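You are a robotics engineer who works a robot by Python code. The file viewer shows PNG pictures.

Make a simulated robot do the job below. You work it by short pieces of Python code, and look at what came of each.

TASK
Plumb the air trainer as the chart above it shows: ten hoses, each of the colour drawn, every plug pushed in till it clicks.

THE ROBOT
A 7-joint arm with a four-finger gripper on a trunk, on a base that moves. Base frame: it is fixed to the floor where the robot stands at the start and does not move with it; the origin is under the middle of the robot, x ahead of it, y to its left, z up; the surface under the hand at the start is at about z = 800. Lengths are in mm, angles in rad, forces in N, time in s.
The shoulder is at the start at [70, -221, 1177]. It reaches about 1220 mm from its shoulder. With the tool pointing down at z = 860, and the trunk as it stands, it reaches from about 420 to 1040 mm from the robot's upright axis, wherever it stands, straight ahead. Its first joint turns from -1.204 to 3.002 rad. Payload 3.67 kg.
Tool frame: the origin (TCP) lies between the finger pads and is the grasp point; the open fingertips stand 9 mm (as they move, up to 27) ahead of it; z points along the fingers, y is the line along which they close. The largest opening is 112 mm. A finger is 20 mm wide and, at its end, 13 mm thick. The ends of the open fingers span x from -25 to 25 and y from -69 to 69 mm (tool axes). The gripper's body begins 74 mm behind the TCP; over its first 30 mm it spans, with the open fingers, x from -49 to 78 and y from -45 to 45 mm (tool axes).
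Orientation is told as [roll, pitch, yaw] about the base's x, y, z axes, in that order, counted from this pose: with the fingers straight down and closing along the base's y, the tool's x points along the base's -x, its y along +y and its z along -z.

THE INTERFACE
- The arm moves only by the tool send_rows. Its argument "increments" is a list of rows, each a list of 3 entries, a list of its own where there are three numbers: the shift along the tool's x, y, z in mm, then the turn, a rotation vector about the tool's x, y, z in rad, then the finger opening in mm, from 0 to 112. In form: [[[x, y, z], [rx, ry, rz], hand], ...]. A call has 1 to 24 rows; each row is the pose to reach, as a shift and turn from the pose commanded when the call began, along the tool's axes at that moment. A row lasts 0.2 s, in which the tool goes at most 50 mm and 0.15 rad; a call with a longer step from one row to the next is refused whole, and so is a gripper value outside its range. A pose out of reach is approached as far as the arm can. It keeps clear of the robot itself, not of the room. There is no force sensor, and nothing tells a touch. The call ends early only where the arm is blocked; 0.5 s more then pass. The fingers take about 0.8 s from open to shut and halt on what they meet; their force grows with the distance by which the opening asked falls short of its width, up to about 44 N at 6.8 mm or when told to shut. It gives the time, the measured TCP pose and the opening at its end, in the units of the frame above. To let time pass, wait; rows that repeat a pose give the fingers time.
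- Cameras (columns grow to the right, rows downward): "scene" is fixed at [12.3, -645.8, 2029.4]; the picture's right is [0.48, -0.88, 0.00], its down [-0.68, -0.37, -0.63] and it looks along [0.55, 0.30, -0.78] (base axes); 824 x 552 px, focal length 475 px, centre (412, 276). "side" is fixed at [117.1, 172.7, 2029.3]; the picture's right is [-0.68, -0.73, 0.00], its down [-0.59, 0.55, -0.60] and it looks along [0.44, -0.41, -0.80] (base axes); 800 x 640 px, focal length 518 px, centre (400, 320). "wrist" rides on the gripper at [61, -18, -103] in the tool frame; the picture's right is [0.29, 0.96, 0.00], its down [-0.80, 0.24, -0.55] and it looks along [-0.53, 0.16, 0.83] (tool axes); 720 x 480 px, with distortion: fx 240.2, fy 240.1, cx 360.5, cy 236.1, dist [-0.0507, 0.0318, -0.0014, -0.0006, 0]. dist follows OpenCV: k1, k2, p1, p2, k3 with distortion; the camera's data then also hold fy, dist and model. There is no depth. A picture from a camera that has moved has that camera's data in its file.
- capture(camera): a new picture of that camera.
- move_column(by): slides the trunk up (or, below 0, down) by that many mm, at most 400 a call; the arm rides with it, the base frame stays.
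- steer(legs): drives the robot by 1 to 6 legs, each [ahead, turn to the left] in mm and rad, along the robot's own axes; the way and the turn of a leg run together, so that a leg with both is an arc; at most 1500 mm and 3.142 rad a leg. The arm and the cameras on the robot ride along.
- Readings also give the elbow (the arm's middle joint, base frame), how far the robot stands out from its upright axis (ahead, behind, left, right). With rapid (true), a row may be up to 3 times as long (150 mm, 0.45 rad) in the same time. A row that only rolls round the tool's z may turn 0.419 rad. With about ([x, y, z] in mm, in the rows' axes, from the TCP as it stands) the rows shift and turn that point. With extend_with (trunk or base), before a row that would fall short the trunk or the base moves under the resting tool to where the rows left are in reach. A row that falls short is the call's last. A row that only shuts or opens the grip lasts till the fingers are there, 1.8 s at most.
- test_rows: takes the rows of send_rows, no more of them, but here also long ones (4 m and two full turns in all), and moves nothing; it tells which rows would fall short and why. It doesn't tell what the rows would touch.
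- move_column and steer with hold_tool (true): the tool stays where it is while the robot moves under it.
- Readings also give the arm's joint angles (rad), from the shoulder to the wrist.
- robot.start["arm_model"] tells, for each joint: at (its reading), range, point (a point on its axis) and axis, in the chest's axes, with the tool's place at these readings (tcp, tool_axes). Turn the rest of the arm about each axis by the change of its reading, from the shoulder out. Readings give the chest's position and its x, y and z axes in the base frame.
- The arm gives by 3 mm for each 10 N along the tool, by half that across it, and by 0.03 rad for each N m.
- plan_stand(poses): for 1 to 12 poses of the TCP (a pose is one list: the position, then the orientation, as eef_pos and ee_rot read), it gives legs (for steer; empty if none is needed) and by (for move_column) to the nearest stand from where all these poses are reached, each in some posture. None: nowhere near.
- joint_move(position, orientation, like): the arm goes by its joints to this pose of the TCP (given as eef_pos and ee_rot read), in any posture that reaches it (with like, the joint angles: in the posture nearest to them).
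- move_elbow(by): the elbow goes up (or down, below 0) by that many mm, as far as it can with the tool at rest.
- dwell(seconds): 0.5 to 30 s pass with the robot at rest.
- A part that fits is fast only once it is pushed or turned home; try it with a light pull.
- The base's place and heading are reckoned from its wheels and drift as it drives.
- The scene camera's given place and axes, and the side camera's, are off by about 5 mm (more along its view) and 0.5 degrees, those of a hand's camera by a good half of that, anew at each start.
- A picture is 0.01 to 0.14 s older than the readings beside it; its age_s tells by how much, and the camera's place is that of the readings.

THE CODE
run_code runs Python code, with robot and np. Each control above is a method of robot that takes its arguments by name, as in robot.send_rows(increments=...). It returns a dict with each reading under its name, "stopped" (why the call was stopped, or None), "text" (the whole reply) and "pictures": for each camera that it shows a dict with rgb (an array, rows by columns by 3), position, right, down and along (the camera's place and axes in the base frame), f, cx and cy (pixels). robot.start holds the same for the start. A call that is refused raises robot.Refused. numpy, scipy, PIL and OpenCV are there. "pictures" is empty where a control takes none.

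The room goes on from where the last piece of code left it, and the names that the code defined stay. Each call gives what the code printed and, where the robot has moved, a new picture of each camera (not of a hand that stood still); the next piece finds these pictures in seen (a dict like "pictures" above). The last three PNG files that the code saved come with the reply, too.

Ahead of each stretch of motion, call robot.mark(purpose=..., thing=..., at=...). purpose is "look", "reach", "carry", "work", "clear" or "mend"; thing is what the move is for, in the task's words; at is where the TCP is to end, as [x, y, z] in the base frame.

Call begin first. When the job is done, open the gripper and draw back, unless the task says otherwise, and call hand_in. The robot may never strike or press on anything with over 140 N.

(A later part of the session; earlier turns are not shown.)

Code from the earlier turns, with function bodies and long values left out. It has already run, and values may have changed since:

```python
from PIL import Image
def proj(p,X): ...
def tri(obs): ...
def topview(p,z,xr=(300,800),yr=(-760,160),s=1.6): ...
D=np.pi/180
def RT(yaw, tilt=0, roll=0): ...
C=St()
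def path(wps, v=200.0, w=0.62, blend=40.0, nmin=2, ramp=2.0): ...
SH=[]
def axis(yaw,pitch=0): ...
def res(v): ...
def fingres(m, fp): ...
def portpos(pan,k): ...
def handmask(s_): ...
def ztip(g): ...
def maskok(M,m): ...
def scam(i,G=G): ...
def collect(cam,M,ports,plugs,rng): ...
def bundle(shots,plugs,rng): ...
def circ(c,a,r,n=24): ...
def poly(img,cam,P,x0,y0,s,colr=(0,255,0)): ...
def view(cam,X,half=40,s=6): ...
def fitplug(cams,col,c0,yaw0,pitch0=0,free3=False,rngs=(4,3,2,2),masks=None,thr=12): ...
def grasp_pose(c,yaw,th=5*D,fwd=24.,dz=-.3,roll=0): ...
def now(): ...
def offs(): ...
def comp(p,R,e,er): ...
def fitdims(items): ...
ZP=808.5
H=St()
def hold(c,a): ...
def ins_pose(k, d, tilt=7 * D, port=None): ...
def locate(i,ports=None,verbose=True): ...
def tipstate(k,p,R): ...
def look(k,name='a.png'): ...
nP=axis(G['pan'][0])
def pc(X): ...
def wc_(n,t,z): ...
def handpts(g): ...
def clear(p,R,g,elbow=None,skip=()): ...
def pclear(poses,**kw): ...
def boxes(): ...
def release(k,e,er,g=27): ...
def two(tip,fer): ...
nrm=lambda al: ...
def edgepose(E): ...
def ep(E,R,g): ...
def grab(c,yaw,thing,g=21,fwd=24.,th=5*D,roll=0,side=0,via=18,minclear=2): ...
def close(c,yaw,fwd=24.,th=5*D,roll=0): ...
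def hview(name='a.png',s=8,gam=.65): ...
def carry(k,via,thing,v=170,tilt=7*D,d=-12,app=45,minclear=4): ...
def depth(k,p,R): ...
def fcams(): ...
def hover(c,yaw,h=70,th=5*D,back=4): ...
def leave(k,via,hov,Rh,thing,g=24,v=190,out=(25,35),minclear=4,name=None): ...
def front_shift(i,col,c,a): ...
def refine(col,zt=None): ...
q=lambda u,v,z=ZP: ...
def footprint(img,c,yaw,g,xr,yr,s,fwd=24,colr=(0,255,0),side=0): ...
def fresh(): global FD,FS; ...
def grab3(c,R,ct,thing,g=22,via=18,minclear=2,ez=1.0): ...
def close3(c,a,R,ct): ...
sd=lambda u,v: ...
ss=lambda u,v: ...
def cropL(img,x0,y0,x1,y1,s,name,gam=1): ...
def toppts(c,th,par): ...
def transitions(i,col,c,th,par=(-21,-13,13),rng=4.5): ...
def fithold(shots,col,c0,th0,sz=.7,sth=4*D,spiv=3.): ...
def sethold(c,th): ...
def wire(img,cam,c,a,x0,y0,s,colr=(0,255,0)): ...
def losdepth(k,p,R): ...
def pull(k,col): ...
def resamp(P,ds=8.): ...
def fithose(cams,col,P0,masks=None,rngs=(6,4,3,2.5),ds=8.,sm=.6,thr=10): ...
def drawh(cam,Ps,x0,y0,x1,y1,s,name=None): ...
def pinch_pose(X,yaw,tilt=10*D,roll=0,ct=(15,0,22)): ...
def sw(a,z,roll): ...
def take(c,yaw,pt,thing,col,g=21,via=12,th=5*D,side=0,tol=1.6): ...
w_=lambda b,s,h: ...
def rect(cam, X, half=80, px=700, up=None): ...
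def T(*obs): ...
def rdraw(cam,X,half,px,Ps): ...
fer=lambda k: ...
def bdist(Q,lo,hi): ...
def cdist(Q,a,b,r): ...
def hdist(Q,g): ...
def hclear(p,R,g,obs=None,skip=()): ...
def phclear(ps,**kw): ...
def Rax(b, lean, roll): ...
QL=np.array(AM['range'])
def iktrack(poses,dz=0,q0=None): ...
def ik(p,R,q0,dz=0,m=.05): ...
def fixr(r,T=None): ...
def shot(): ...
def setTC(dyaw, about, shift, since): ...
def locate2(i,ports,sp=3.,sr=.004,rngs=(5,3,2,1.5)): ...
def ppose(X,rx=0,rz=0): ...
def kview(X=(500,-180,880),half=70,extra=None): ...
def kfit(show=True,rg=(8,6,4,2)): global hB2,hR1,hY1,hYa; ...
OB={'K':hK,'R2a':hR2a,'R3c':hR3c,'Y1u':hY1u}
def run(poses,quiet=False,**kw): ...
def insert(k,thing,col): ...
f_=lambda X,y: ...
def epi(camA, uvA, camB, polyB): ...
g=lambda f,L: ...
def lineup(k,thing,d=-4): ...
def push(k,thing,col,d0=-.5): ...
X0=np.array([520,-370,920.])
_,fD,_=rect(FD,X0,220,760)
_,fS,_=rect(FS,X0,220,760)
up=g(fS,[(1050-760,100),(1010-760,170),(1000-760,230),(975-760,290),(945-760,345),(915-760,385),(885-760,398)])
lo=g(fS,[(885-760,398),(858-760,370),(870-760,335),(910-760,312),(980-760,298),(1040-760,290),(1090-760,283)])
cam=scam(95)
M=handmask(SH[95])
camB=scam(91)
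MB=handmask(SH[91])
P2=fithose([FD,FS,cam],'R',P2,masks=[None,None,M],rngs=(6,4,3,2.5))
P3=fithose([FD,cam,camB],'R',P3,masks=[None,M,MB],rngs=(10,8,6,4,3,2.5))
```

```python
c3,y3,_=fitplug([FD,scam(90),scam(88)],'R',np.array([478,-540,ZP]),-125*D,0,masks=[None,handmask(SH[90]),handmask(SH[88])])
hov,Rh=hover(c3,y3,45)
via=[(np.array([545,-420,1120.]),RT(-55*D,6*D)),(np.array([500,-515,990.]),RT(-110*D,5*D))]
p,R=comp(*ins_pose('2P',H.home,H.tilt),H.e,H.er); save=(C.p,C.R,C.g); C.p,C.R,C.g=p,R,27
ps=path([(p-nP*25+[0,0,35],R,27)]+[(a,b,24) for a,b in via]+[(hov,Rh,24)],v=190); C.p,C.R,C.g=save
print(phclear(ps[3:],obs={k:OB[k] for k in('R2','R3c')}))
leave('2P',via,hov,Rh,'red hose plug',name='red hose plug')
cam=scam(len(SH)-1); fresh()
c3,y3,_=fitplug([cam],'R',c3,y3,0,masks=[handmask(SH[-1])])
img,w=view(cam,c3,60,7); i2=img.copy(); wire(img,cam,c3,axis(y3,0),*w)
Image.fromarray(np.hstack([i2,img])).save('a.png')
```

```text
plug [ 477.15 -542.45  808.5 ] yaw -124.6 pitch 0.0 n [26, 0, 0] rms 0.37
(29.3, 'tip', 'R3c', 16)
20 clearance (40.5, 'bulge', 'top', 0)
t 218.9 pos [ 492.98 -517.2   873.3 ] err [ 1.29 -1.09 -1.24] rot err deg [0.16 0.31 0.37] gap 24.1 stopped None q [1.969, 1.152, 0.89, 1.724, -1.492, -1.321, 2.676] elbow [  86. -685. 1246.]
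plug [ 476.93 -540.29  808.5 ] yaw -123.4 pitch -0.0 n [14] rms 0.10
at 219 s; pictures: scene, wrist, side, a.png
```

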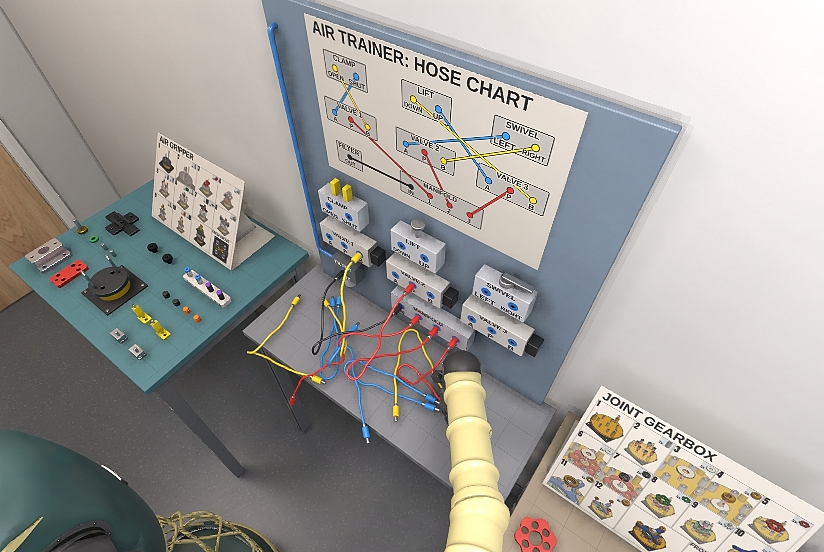

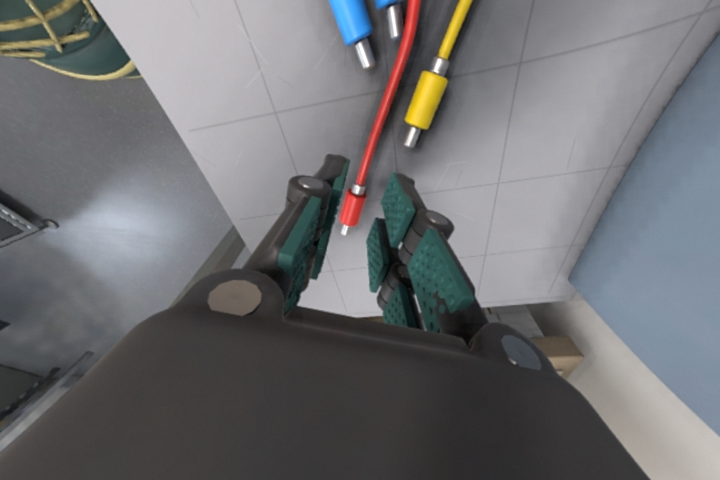

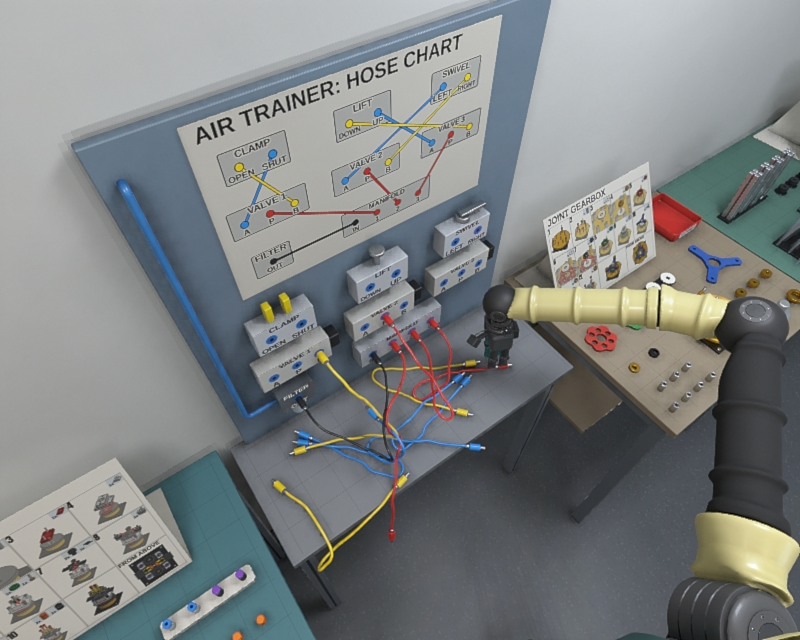

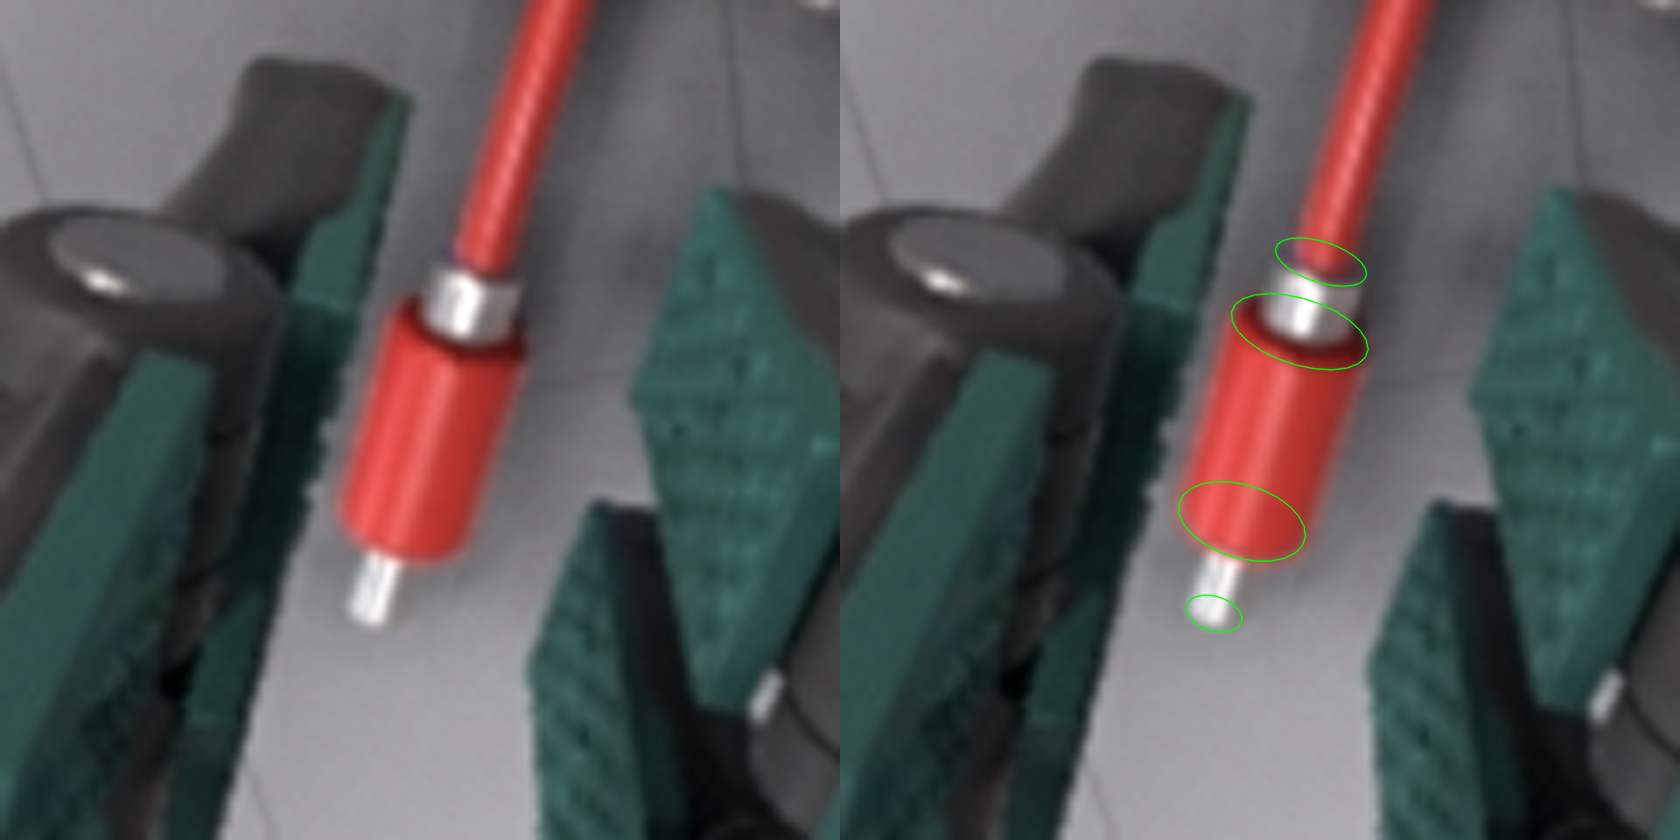

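```python
print(QL[6])
take(c3,y3,0,'red hose plug','R')
p0,R0_=C.p,C.R
ps=path([(p0+[4,4,60],R0_,6),(np.array([470,-540,1010.]),RT(-105*D,6*D),6),(np.array([420,-610,1110.]),RT(-65*D,7*D),6)],v=170); print(pclear(ps))
robot.mark(purpose='carry',thing='red hose plug',at=ins_pose('3P',-12)[0].tolist())
run(ps); shot(); fresh()
Image.fromarray(np.hstack([rect(cm,np.array([520,-440,920.]),220,760)[0] for cm in (FD,FS)])).save('b.png')
```

```text
[-3.  3.]
clearance (83.2, 'cam', 'plugM3', 1)
off target [-1.32 -0.91 -0.6 ]
t 220.8 pos [ 492.08 -517.31  829.4 ] err [-0.07 -0.12  0.56] rot err deg [0.07 0.23 0.31] gap 15.4 stopped None q [1.922, 1.131, 0.853, 1.71, -1.515, -1.239, 2.672] elbow [  99. -680. 1237.]
off target [ 0.7   1.07 -0.67]
held [-25.25   0.    22.75] 5.197036473773679
in hand [-23.86  23.06] angle 7.4 [ 1.02 -1.47  0.27  0.12  0.87  0.46]
(81.5, 'cam', 'plugM3', 0)
t 223.9 pos [ 423.75 -611.28 1109.8 ] err [ 3.75 -1.28 -0.2 ] rot err deg [-0.24  0.14  0.17] gap 15.4 stopped None q [2.347, 1.395, 0.997, 1.803, -1.532, -1.728, 1.492] elbow [ -37. -727. 1248.]
at 224 s; pictures: scene, wrist, side, a.png, b.png
```

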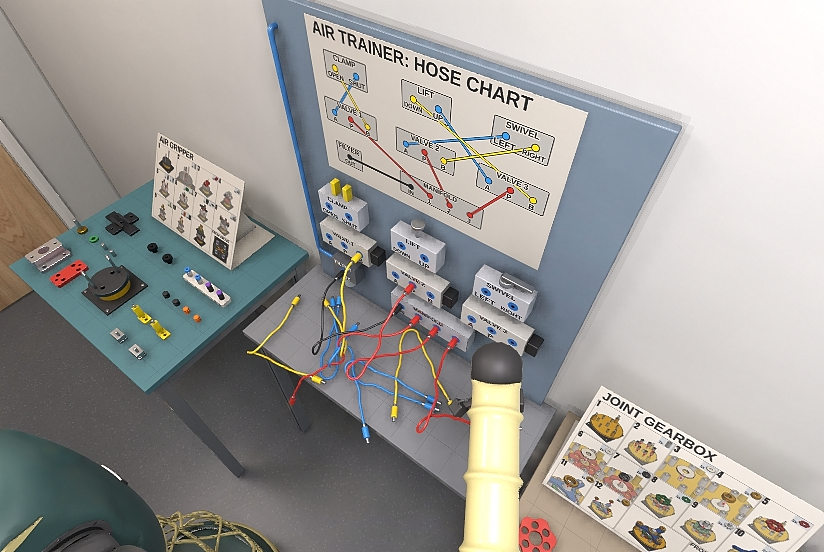

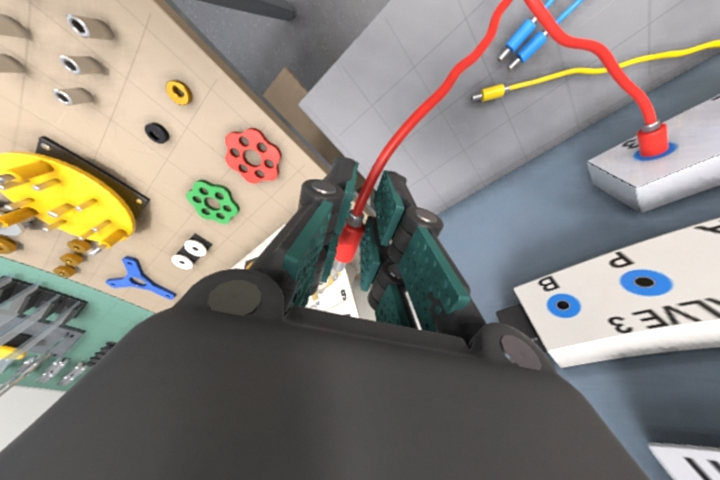

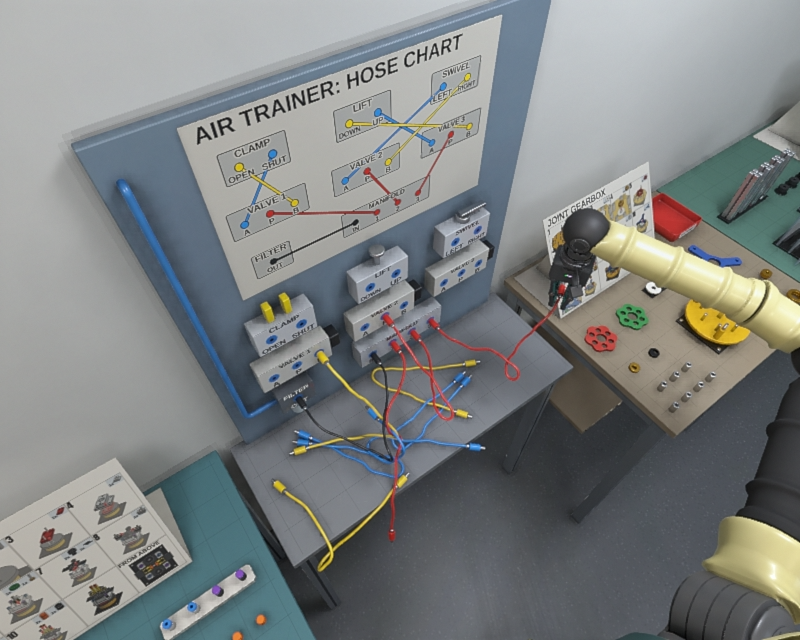

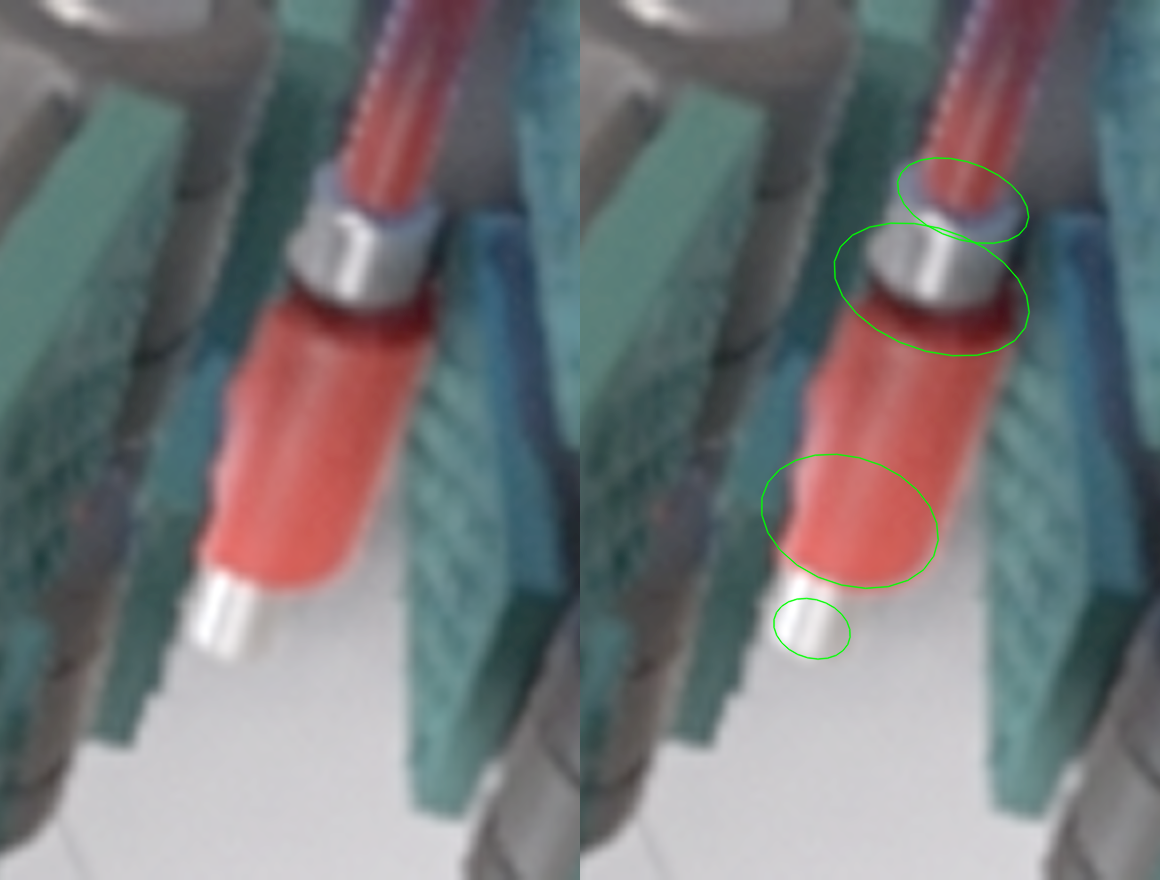

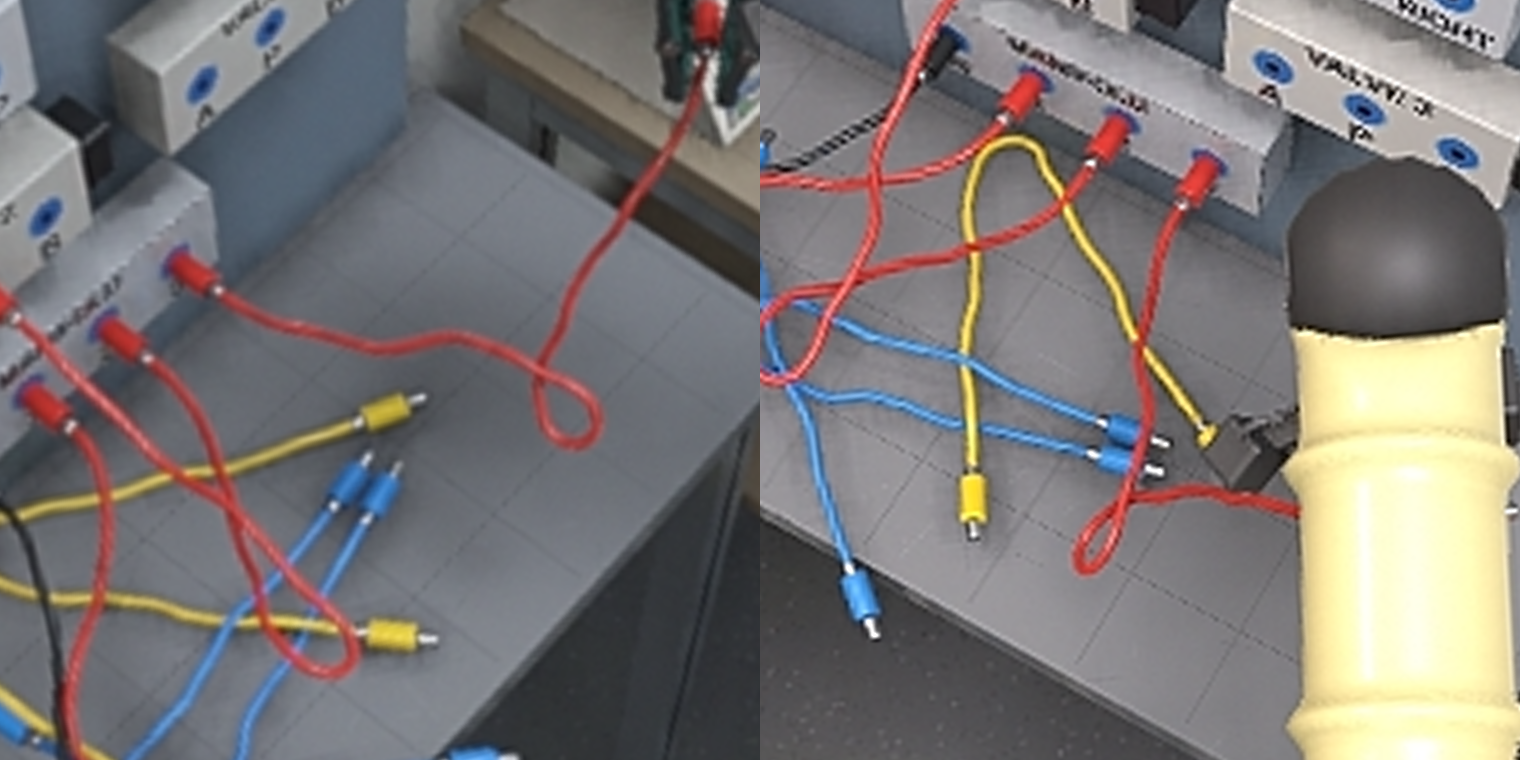

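```python
sethold(*fithold([len(SH)-1],'R',H.c.copy(),H.th,sz=.7,sth=2.5*D))
carry('3P',[(np.array([490,-550,1110.]),RT(-20*D,8*D))],'red hose plug',tilt=H.th+.5*D,d=-10)
```

```text
in hand [-23.86  22.96] angle 6.9 [ 0.38 -0.36 -0.02 -0.07 -0.2   0.  ]
11 clearance (29.2, 'bulge', 'top', 10)
t 226.5 pos [ 582.05 -509.25 1092.1 ] err [ 2.41  0.58 -0.82] rot err deg [0.08 0.15 0.23] gap 15.4 stopped None q [2.152, 1.075, 1.031, 1.562, -1.372, -1.45, 0.543] elbow [ 100. -664. 1310.]
locate [ 1.23 -1.63 -0.38] [-0.04  0.24 -0.21] bias -0.01 [('OUT', 12), ('2A', 28), ('2P', 20), ('2B', 21), ('IN', 20), ('M1', 19), ('M2', 20), ('3P', 14)] rms 0.35
tip vs 3P depth -6.2 left -0.8 up -1.5 | axis left -0.0 up 0.1 deg
at 226 s; pictures: scene, wrist, side, a.png
```

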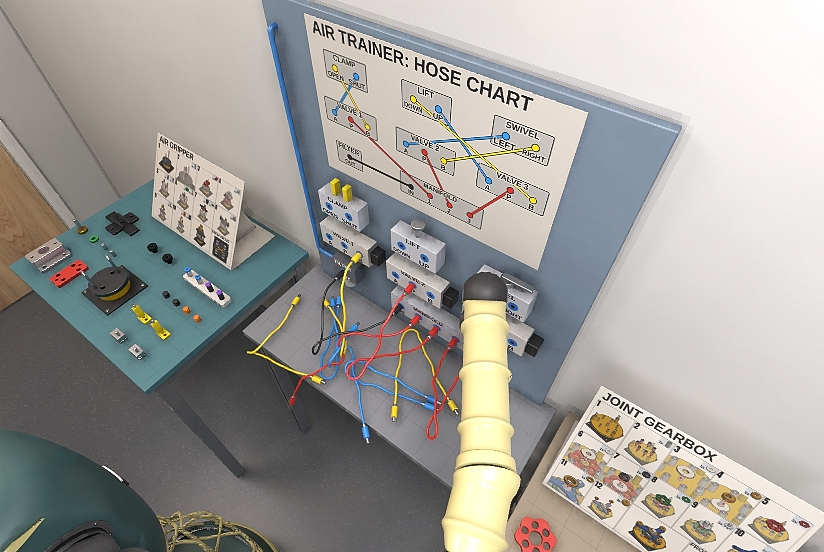

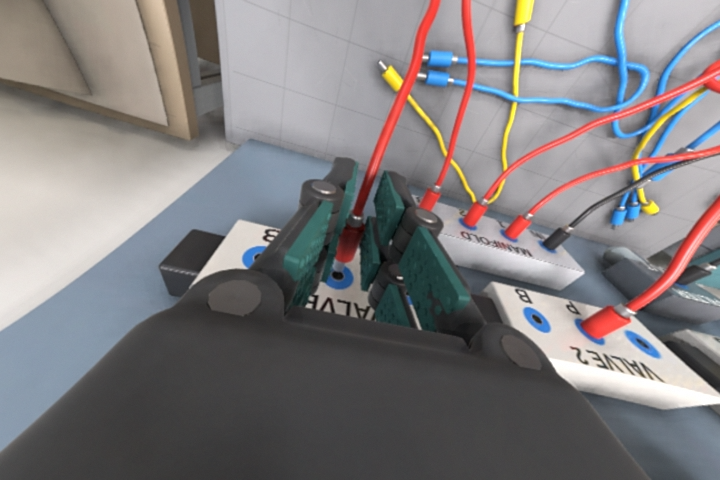

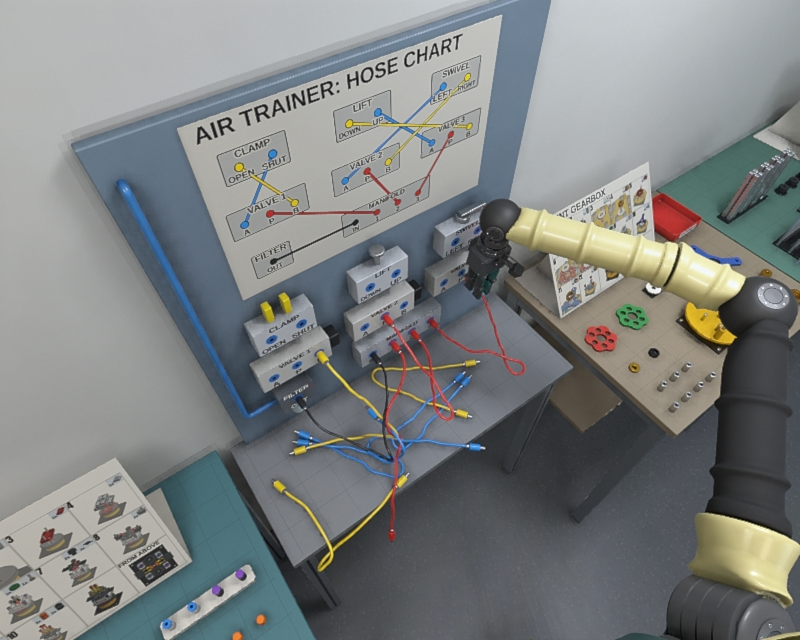

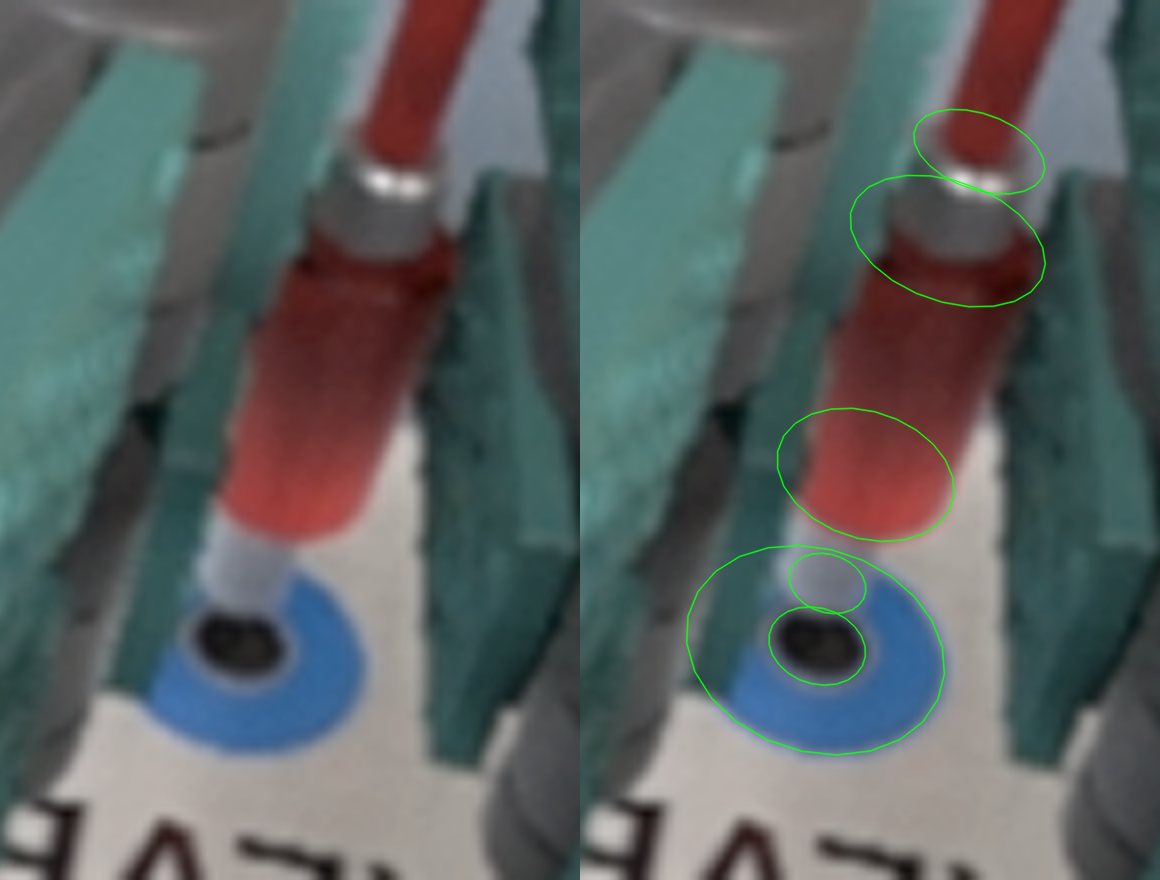

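```python
print(push('3P','red hose plug','R',d0=-4))
fresh(); Image.fromarray(np.vstack([topview(FS,806,(330,760),(-760,160),1.6),topview(FD,806,(330,760),(-760,160),1.6)])).save('b.png')
```

```text
tip vs 3P depth 12.4 left -0.0 up 0.9 | axis left 0.1 up -0.3 deg
tip vs 3P depth 12.1 left 0.0 up 0.8 | axis left 0.2 up 1.1 deg
holds 12.4 12.14 los 13.29 12.99 gap 15.4
True
at 229 s; pictures: scene, wrist, side, a.png, b.png
```

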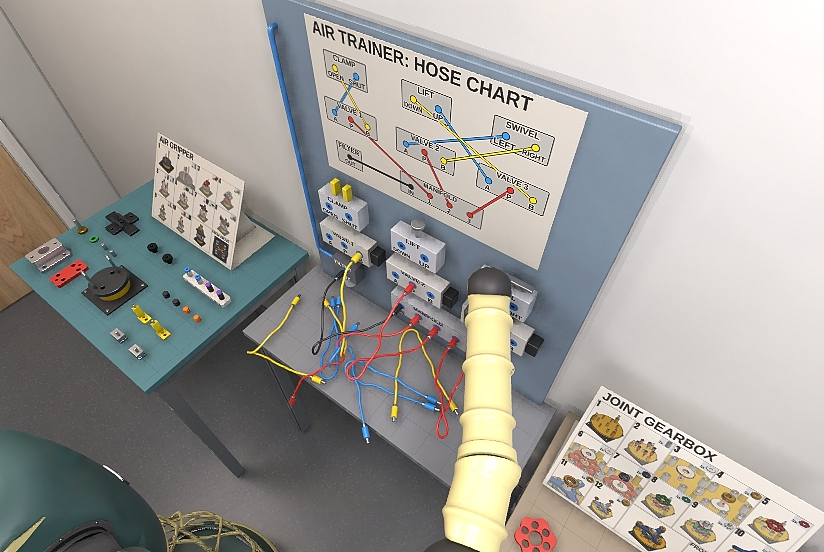

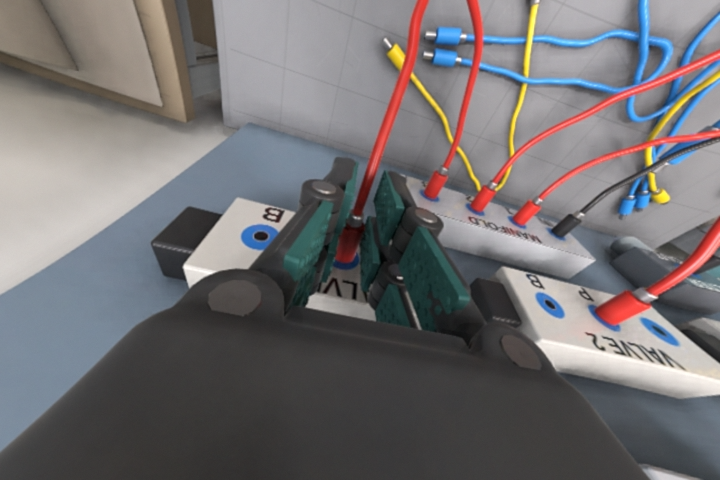

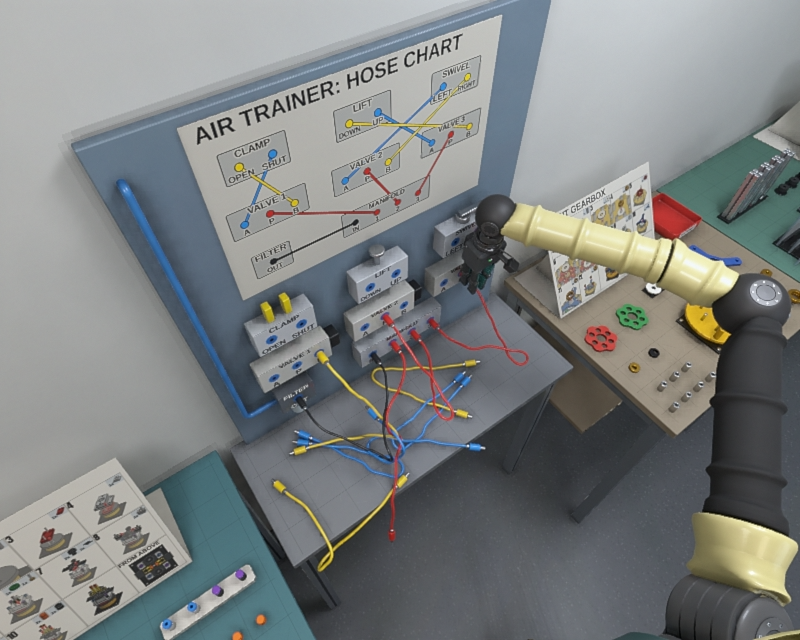

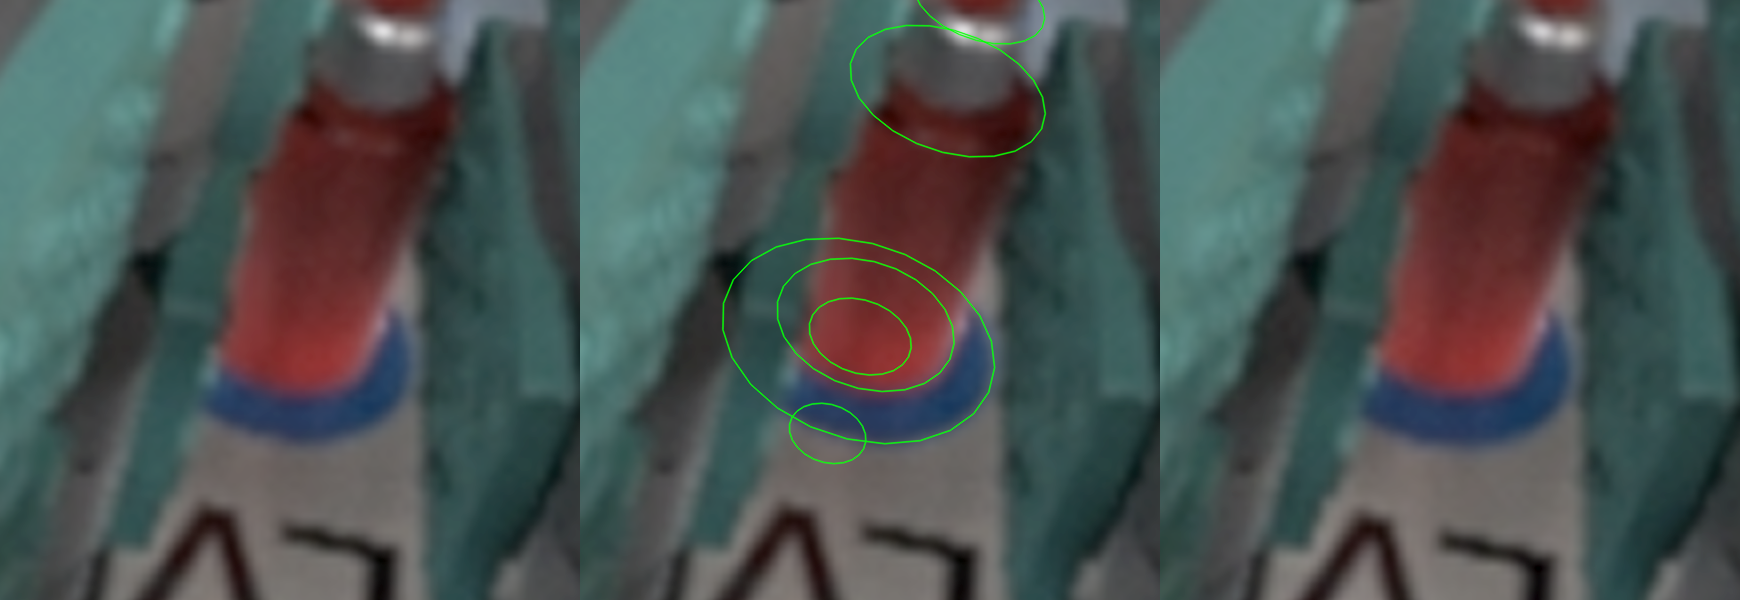

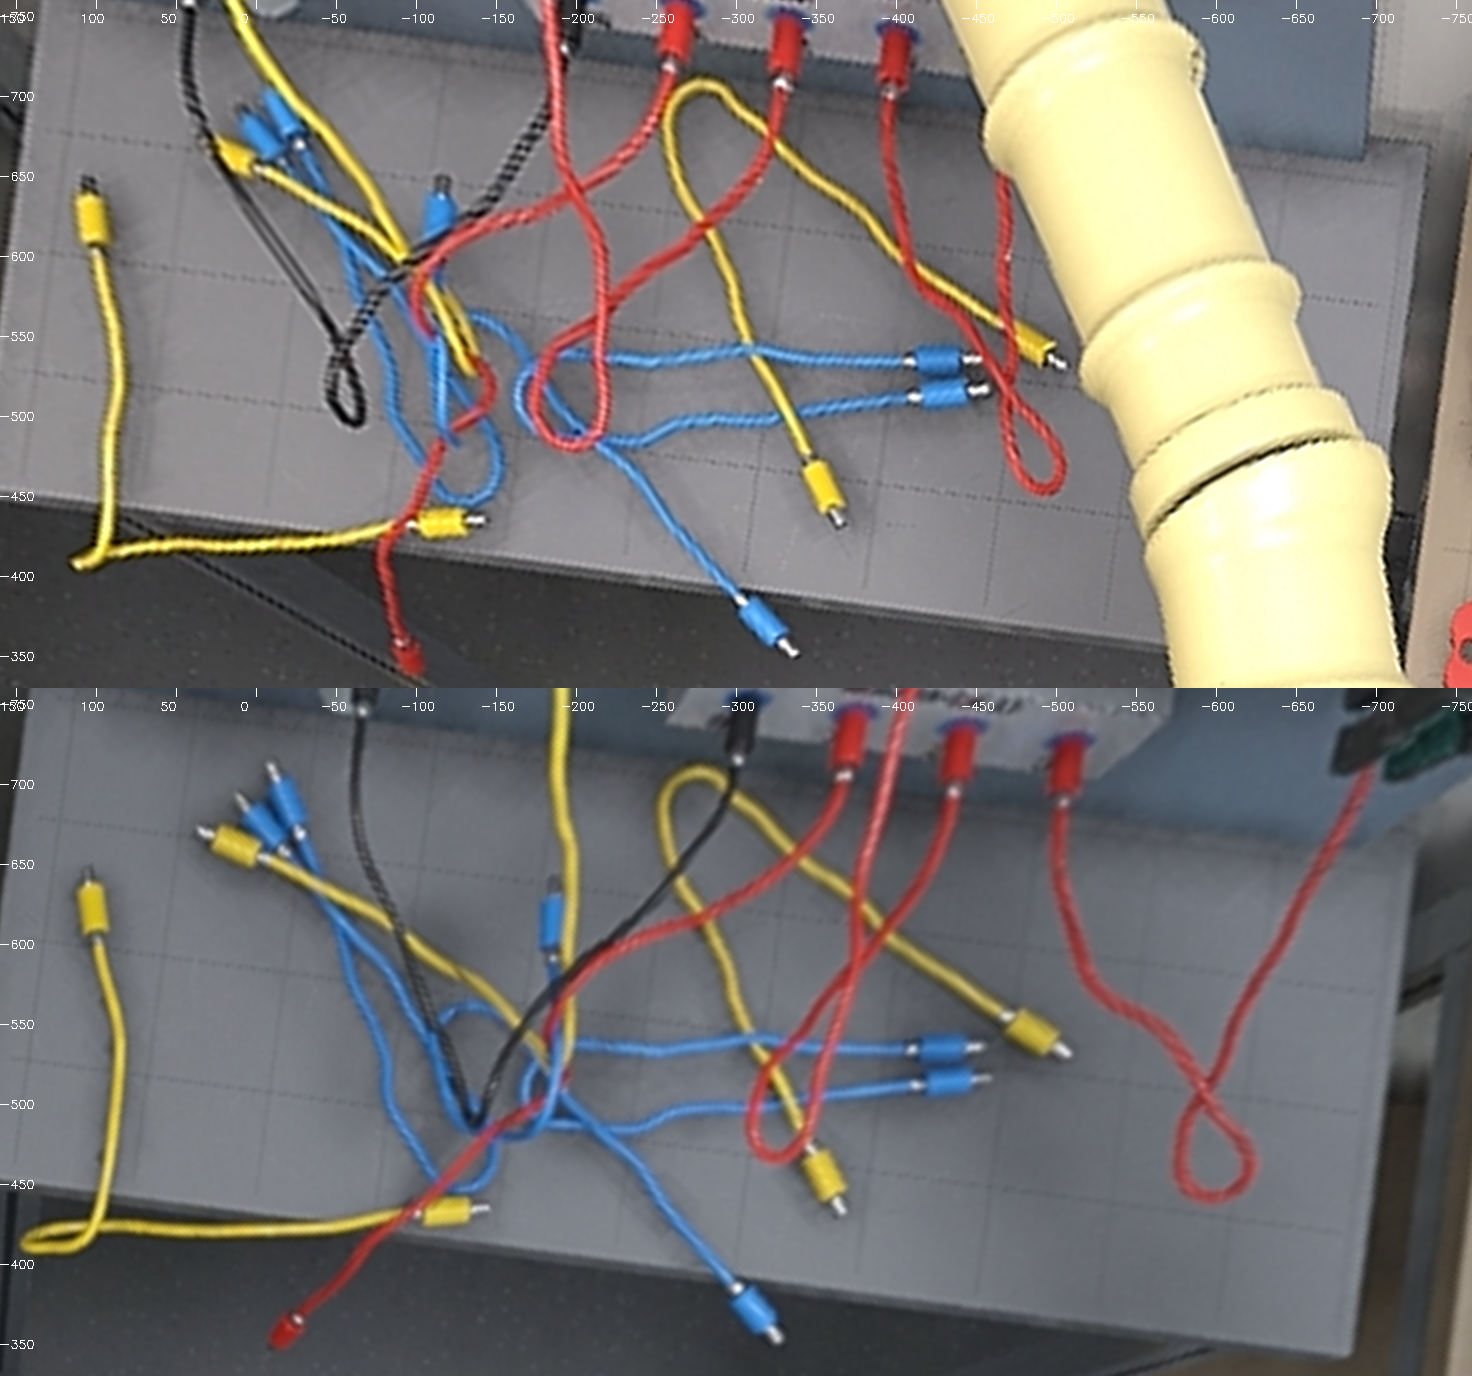

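```python
def tv(cam,y,x,z=806): return proj(cam,np.array([x,y,z],float))
def tvp(cam,u,v,s=1.6,xr=(330,760),yr=(-760,160),off=0): return tv(cam,yr[1]-u/s,xr[1]-(v-off)/s)
pairs=[((890,150),(1062,890)),((912,280),(1095,985)),((960,318),(1160,1035)),((1010,405),(1215,1100)),((1060,460),(1253,1165)),((1045,492),(1215,1196)),((1010,455),(1180,1155)),((1005,330),(1240,1020)),((1003,200),(1310,890))]
Q=[tri([(FS,tvp(FS,*a)),(FD,tvp(FD,*b,off=688))]) for a,b in pairs]
for q in Q: print(np.round(q[0]),np.round(q[1],1))
P=np.array([fer('M3')]+[q[0] for q in Q]+[fer('3P')-nP*30-[0,0,8],fer('3P')])
cam=scam(len(SH)-1); M=handmask(SH[-1])
P=fithose([FD,FS,cam],'R',P,masks=[None,None,M],rngs=(8,6,4,3,2.5)); OB['R3']=P; OB.pop('R3c',None)
print(np.round(P[::3]).astype(int).tolist())
Image.fromarray(np.hstack([rdraw(cm,np.array([520,-460,980.]),150,600,[P]) for cm in (FD,FS,cam)])).save('b.png')
K=np.array([520,-150,880.]); L=[]
for i in range(len(SH)):
    cm=scam(i); v=K-cm['position']; d=np.linalg.norm(v); uv=proj(cm,K)
    if v@cm['along']>.45*d and 20<uv[0]<700 and 20<uv[1]<330 and SH[i]['last']['time']>120: L.append((i,SH[i]['last']['time'],int(d),np.round(v/d,2).tolist(),np.round(uv).tolist()))
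for l in L: print(l)
```

```text
[ 581. -426.  952.] [7.7 7.7]
[ 518. -439.  955.] [1.2 1.2]
[ 488. -467.  968.] [1.3 1.3]
[ 447. -494.  969.] [4.3 4.3]
[ 417. -521.  962.] [1.5 1.5]
[ 404. -510.  946.] [1. 1.]
[ 426. -491.  945.] [2.1 2.1]
[ 481. -495.  989.] [6.3 6.3]
[ 529. -500. 1034.] [7.8 7.8]
hose R N 67 seen [64, 56, 33] len 518
[[620, -424, 948], [596, -423, 947], [572, -426, 946], [549, -431, 949], [526, -436, 952], [508, -448, 959], [492, -464, 967], [473, -478, 971], [453, -491, 969], [434, -508, 967], [416, -520, 960], [405, -512, 948], [415, -496, 943], [438, -490, 951], [458, -493, 964], [475, -496, 979], [493, -495, 996], [511, -497, 1012], [528, -499, 1028], [546, -502, 1043], [565, -507, 1056], [586, -511, 1066], [608, -514, 1074]]
(58, 128.3, 425, [0.53, 0.65, -0.54], [532.0, 271.0])
(59, 132.6, 239, [0.98, -0.09, -0.17], [352.0, 166.0])
(60, 136.3, 177, [0.97, 0.02, -0.25], [361.0, 201.0])
(61, 138.1, 190, [0.94, -0.28, -0.17], [387.0, 148.0])
(62, 140.4, 207, [0.88, -0.42, -0.24], [429.0, 136.0])
(63, 142.1, 211, [0.85, -0.43, -0.31], [447.0, 163.0])
(64, 143.8, 223, [0.8, -0.49, -0.34], [471.0, 156.0])
(65, 145.7, 245, [0.78, -0.53, -0.34], [481.0, 134.0])
(66, 147.3, 268, [0.73, -0.61, -0.31], [502.0, 95.0])
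(67, 150.0, 253, [0.6, -0.66, -0.44], [494.0, 86.0])
(69, 158.1, 257, [0.98, -0.11, -0.17], [355.0, 160.0])
(91, 208.0, 421, [0.32, 0.55, -0.77], [639.0, 44.0])
(92, 210.3, 336, [-0.05, 0.42, -0.91], [515.0, 46.0])
(93, 211.0, 341, [-0.06, 0.41, -0.91], [515.0, 41.0])
at 229 s; pictures: b.png
```

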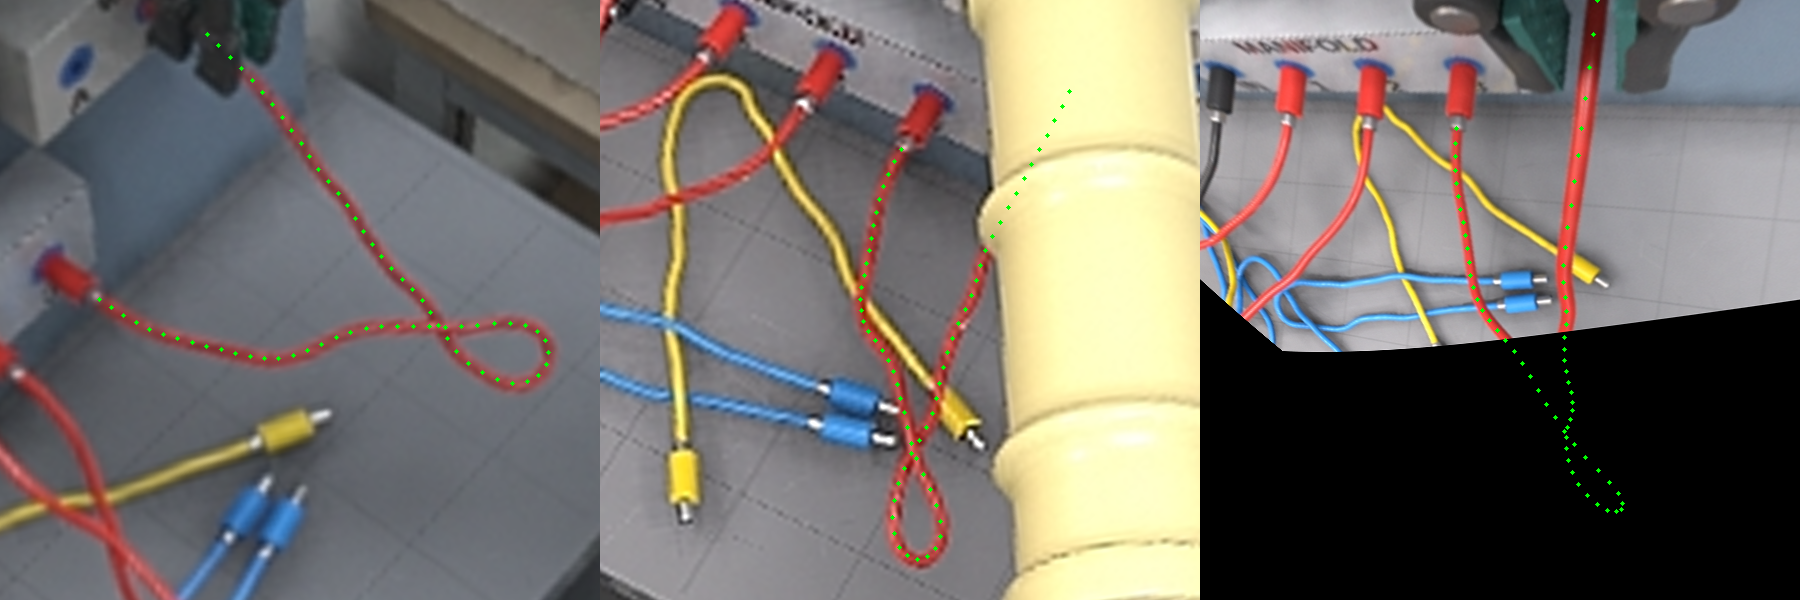

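```python
K=np.array([520,-150,865.])
ims=[rect(scam(i),K,95,620)[0] for i in (69,67,66,91)]+[rect(FS,K,95,620)[0],rect(FD,K,95,620)[0]]
Image.fromarray(np.vstack([np.hstack(ims[:3]),np.hstack(ims[3:])])).save('a.png')
Image.fromarray(rect(scam(69),np.array([520,-130,880.]),170,1300)[0]).save('b.png')
```

```text
at 229 s; pictures: a.png, b.png
```

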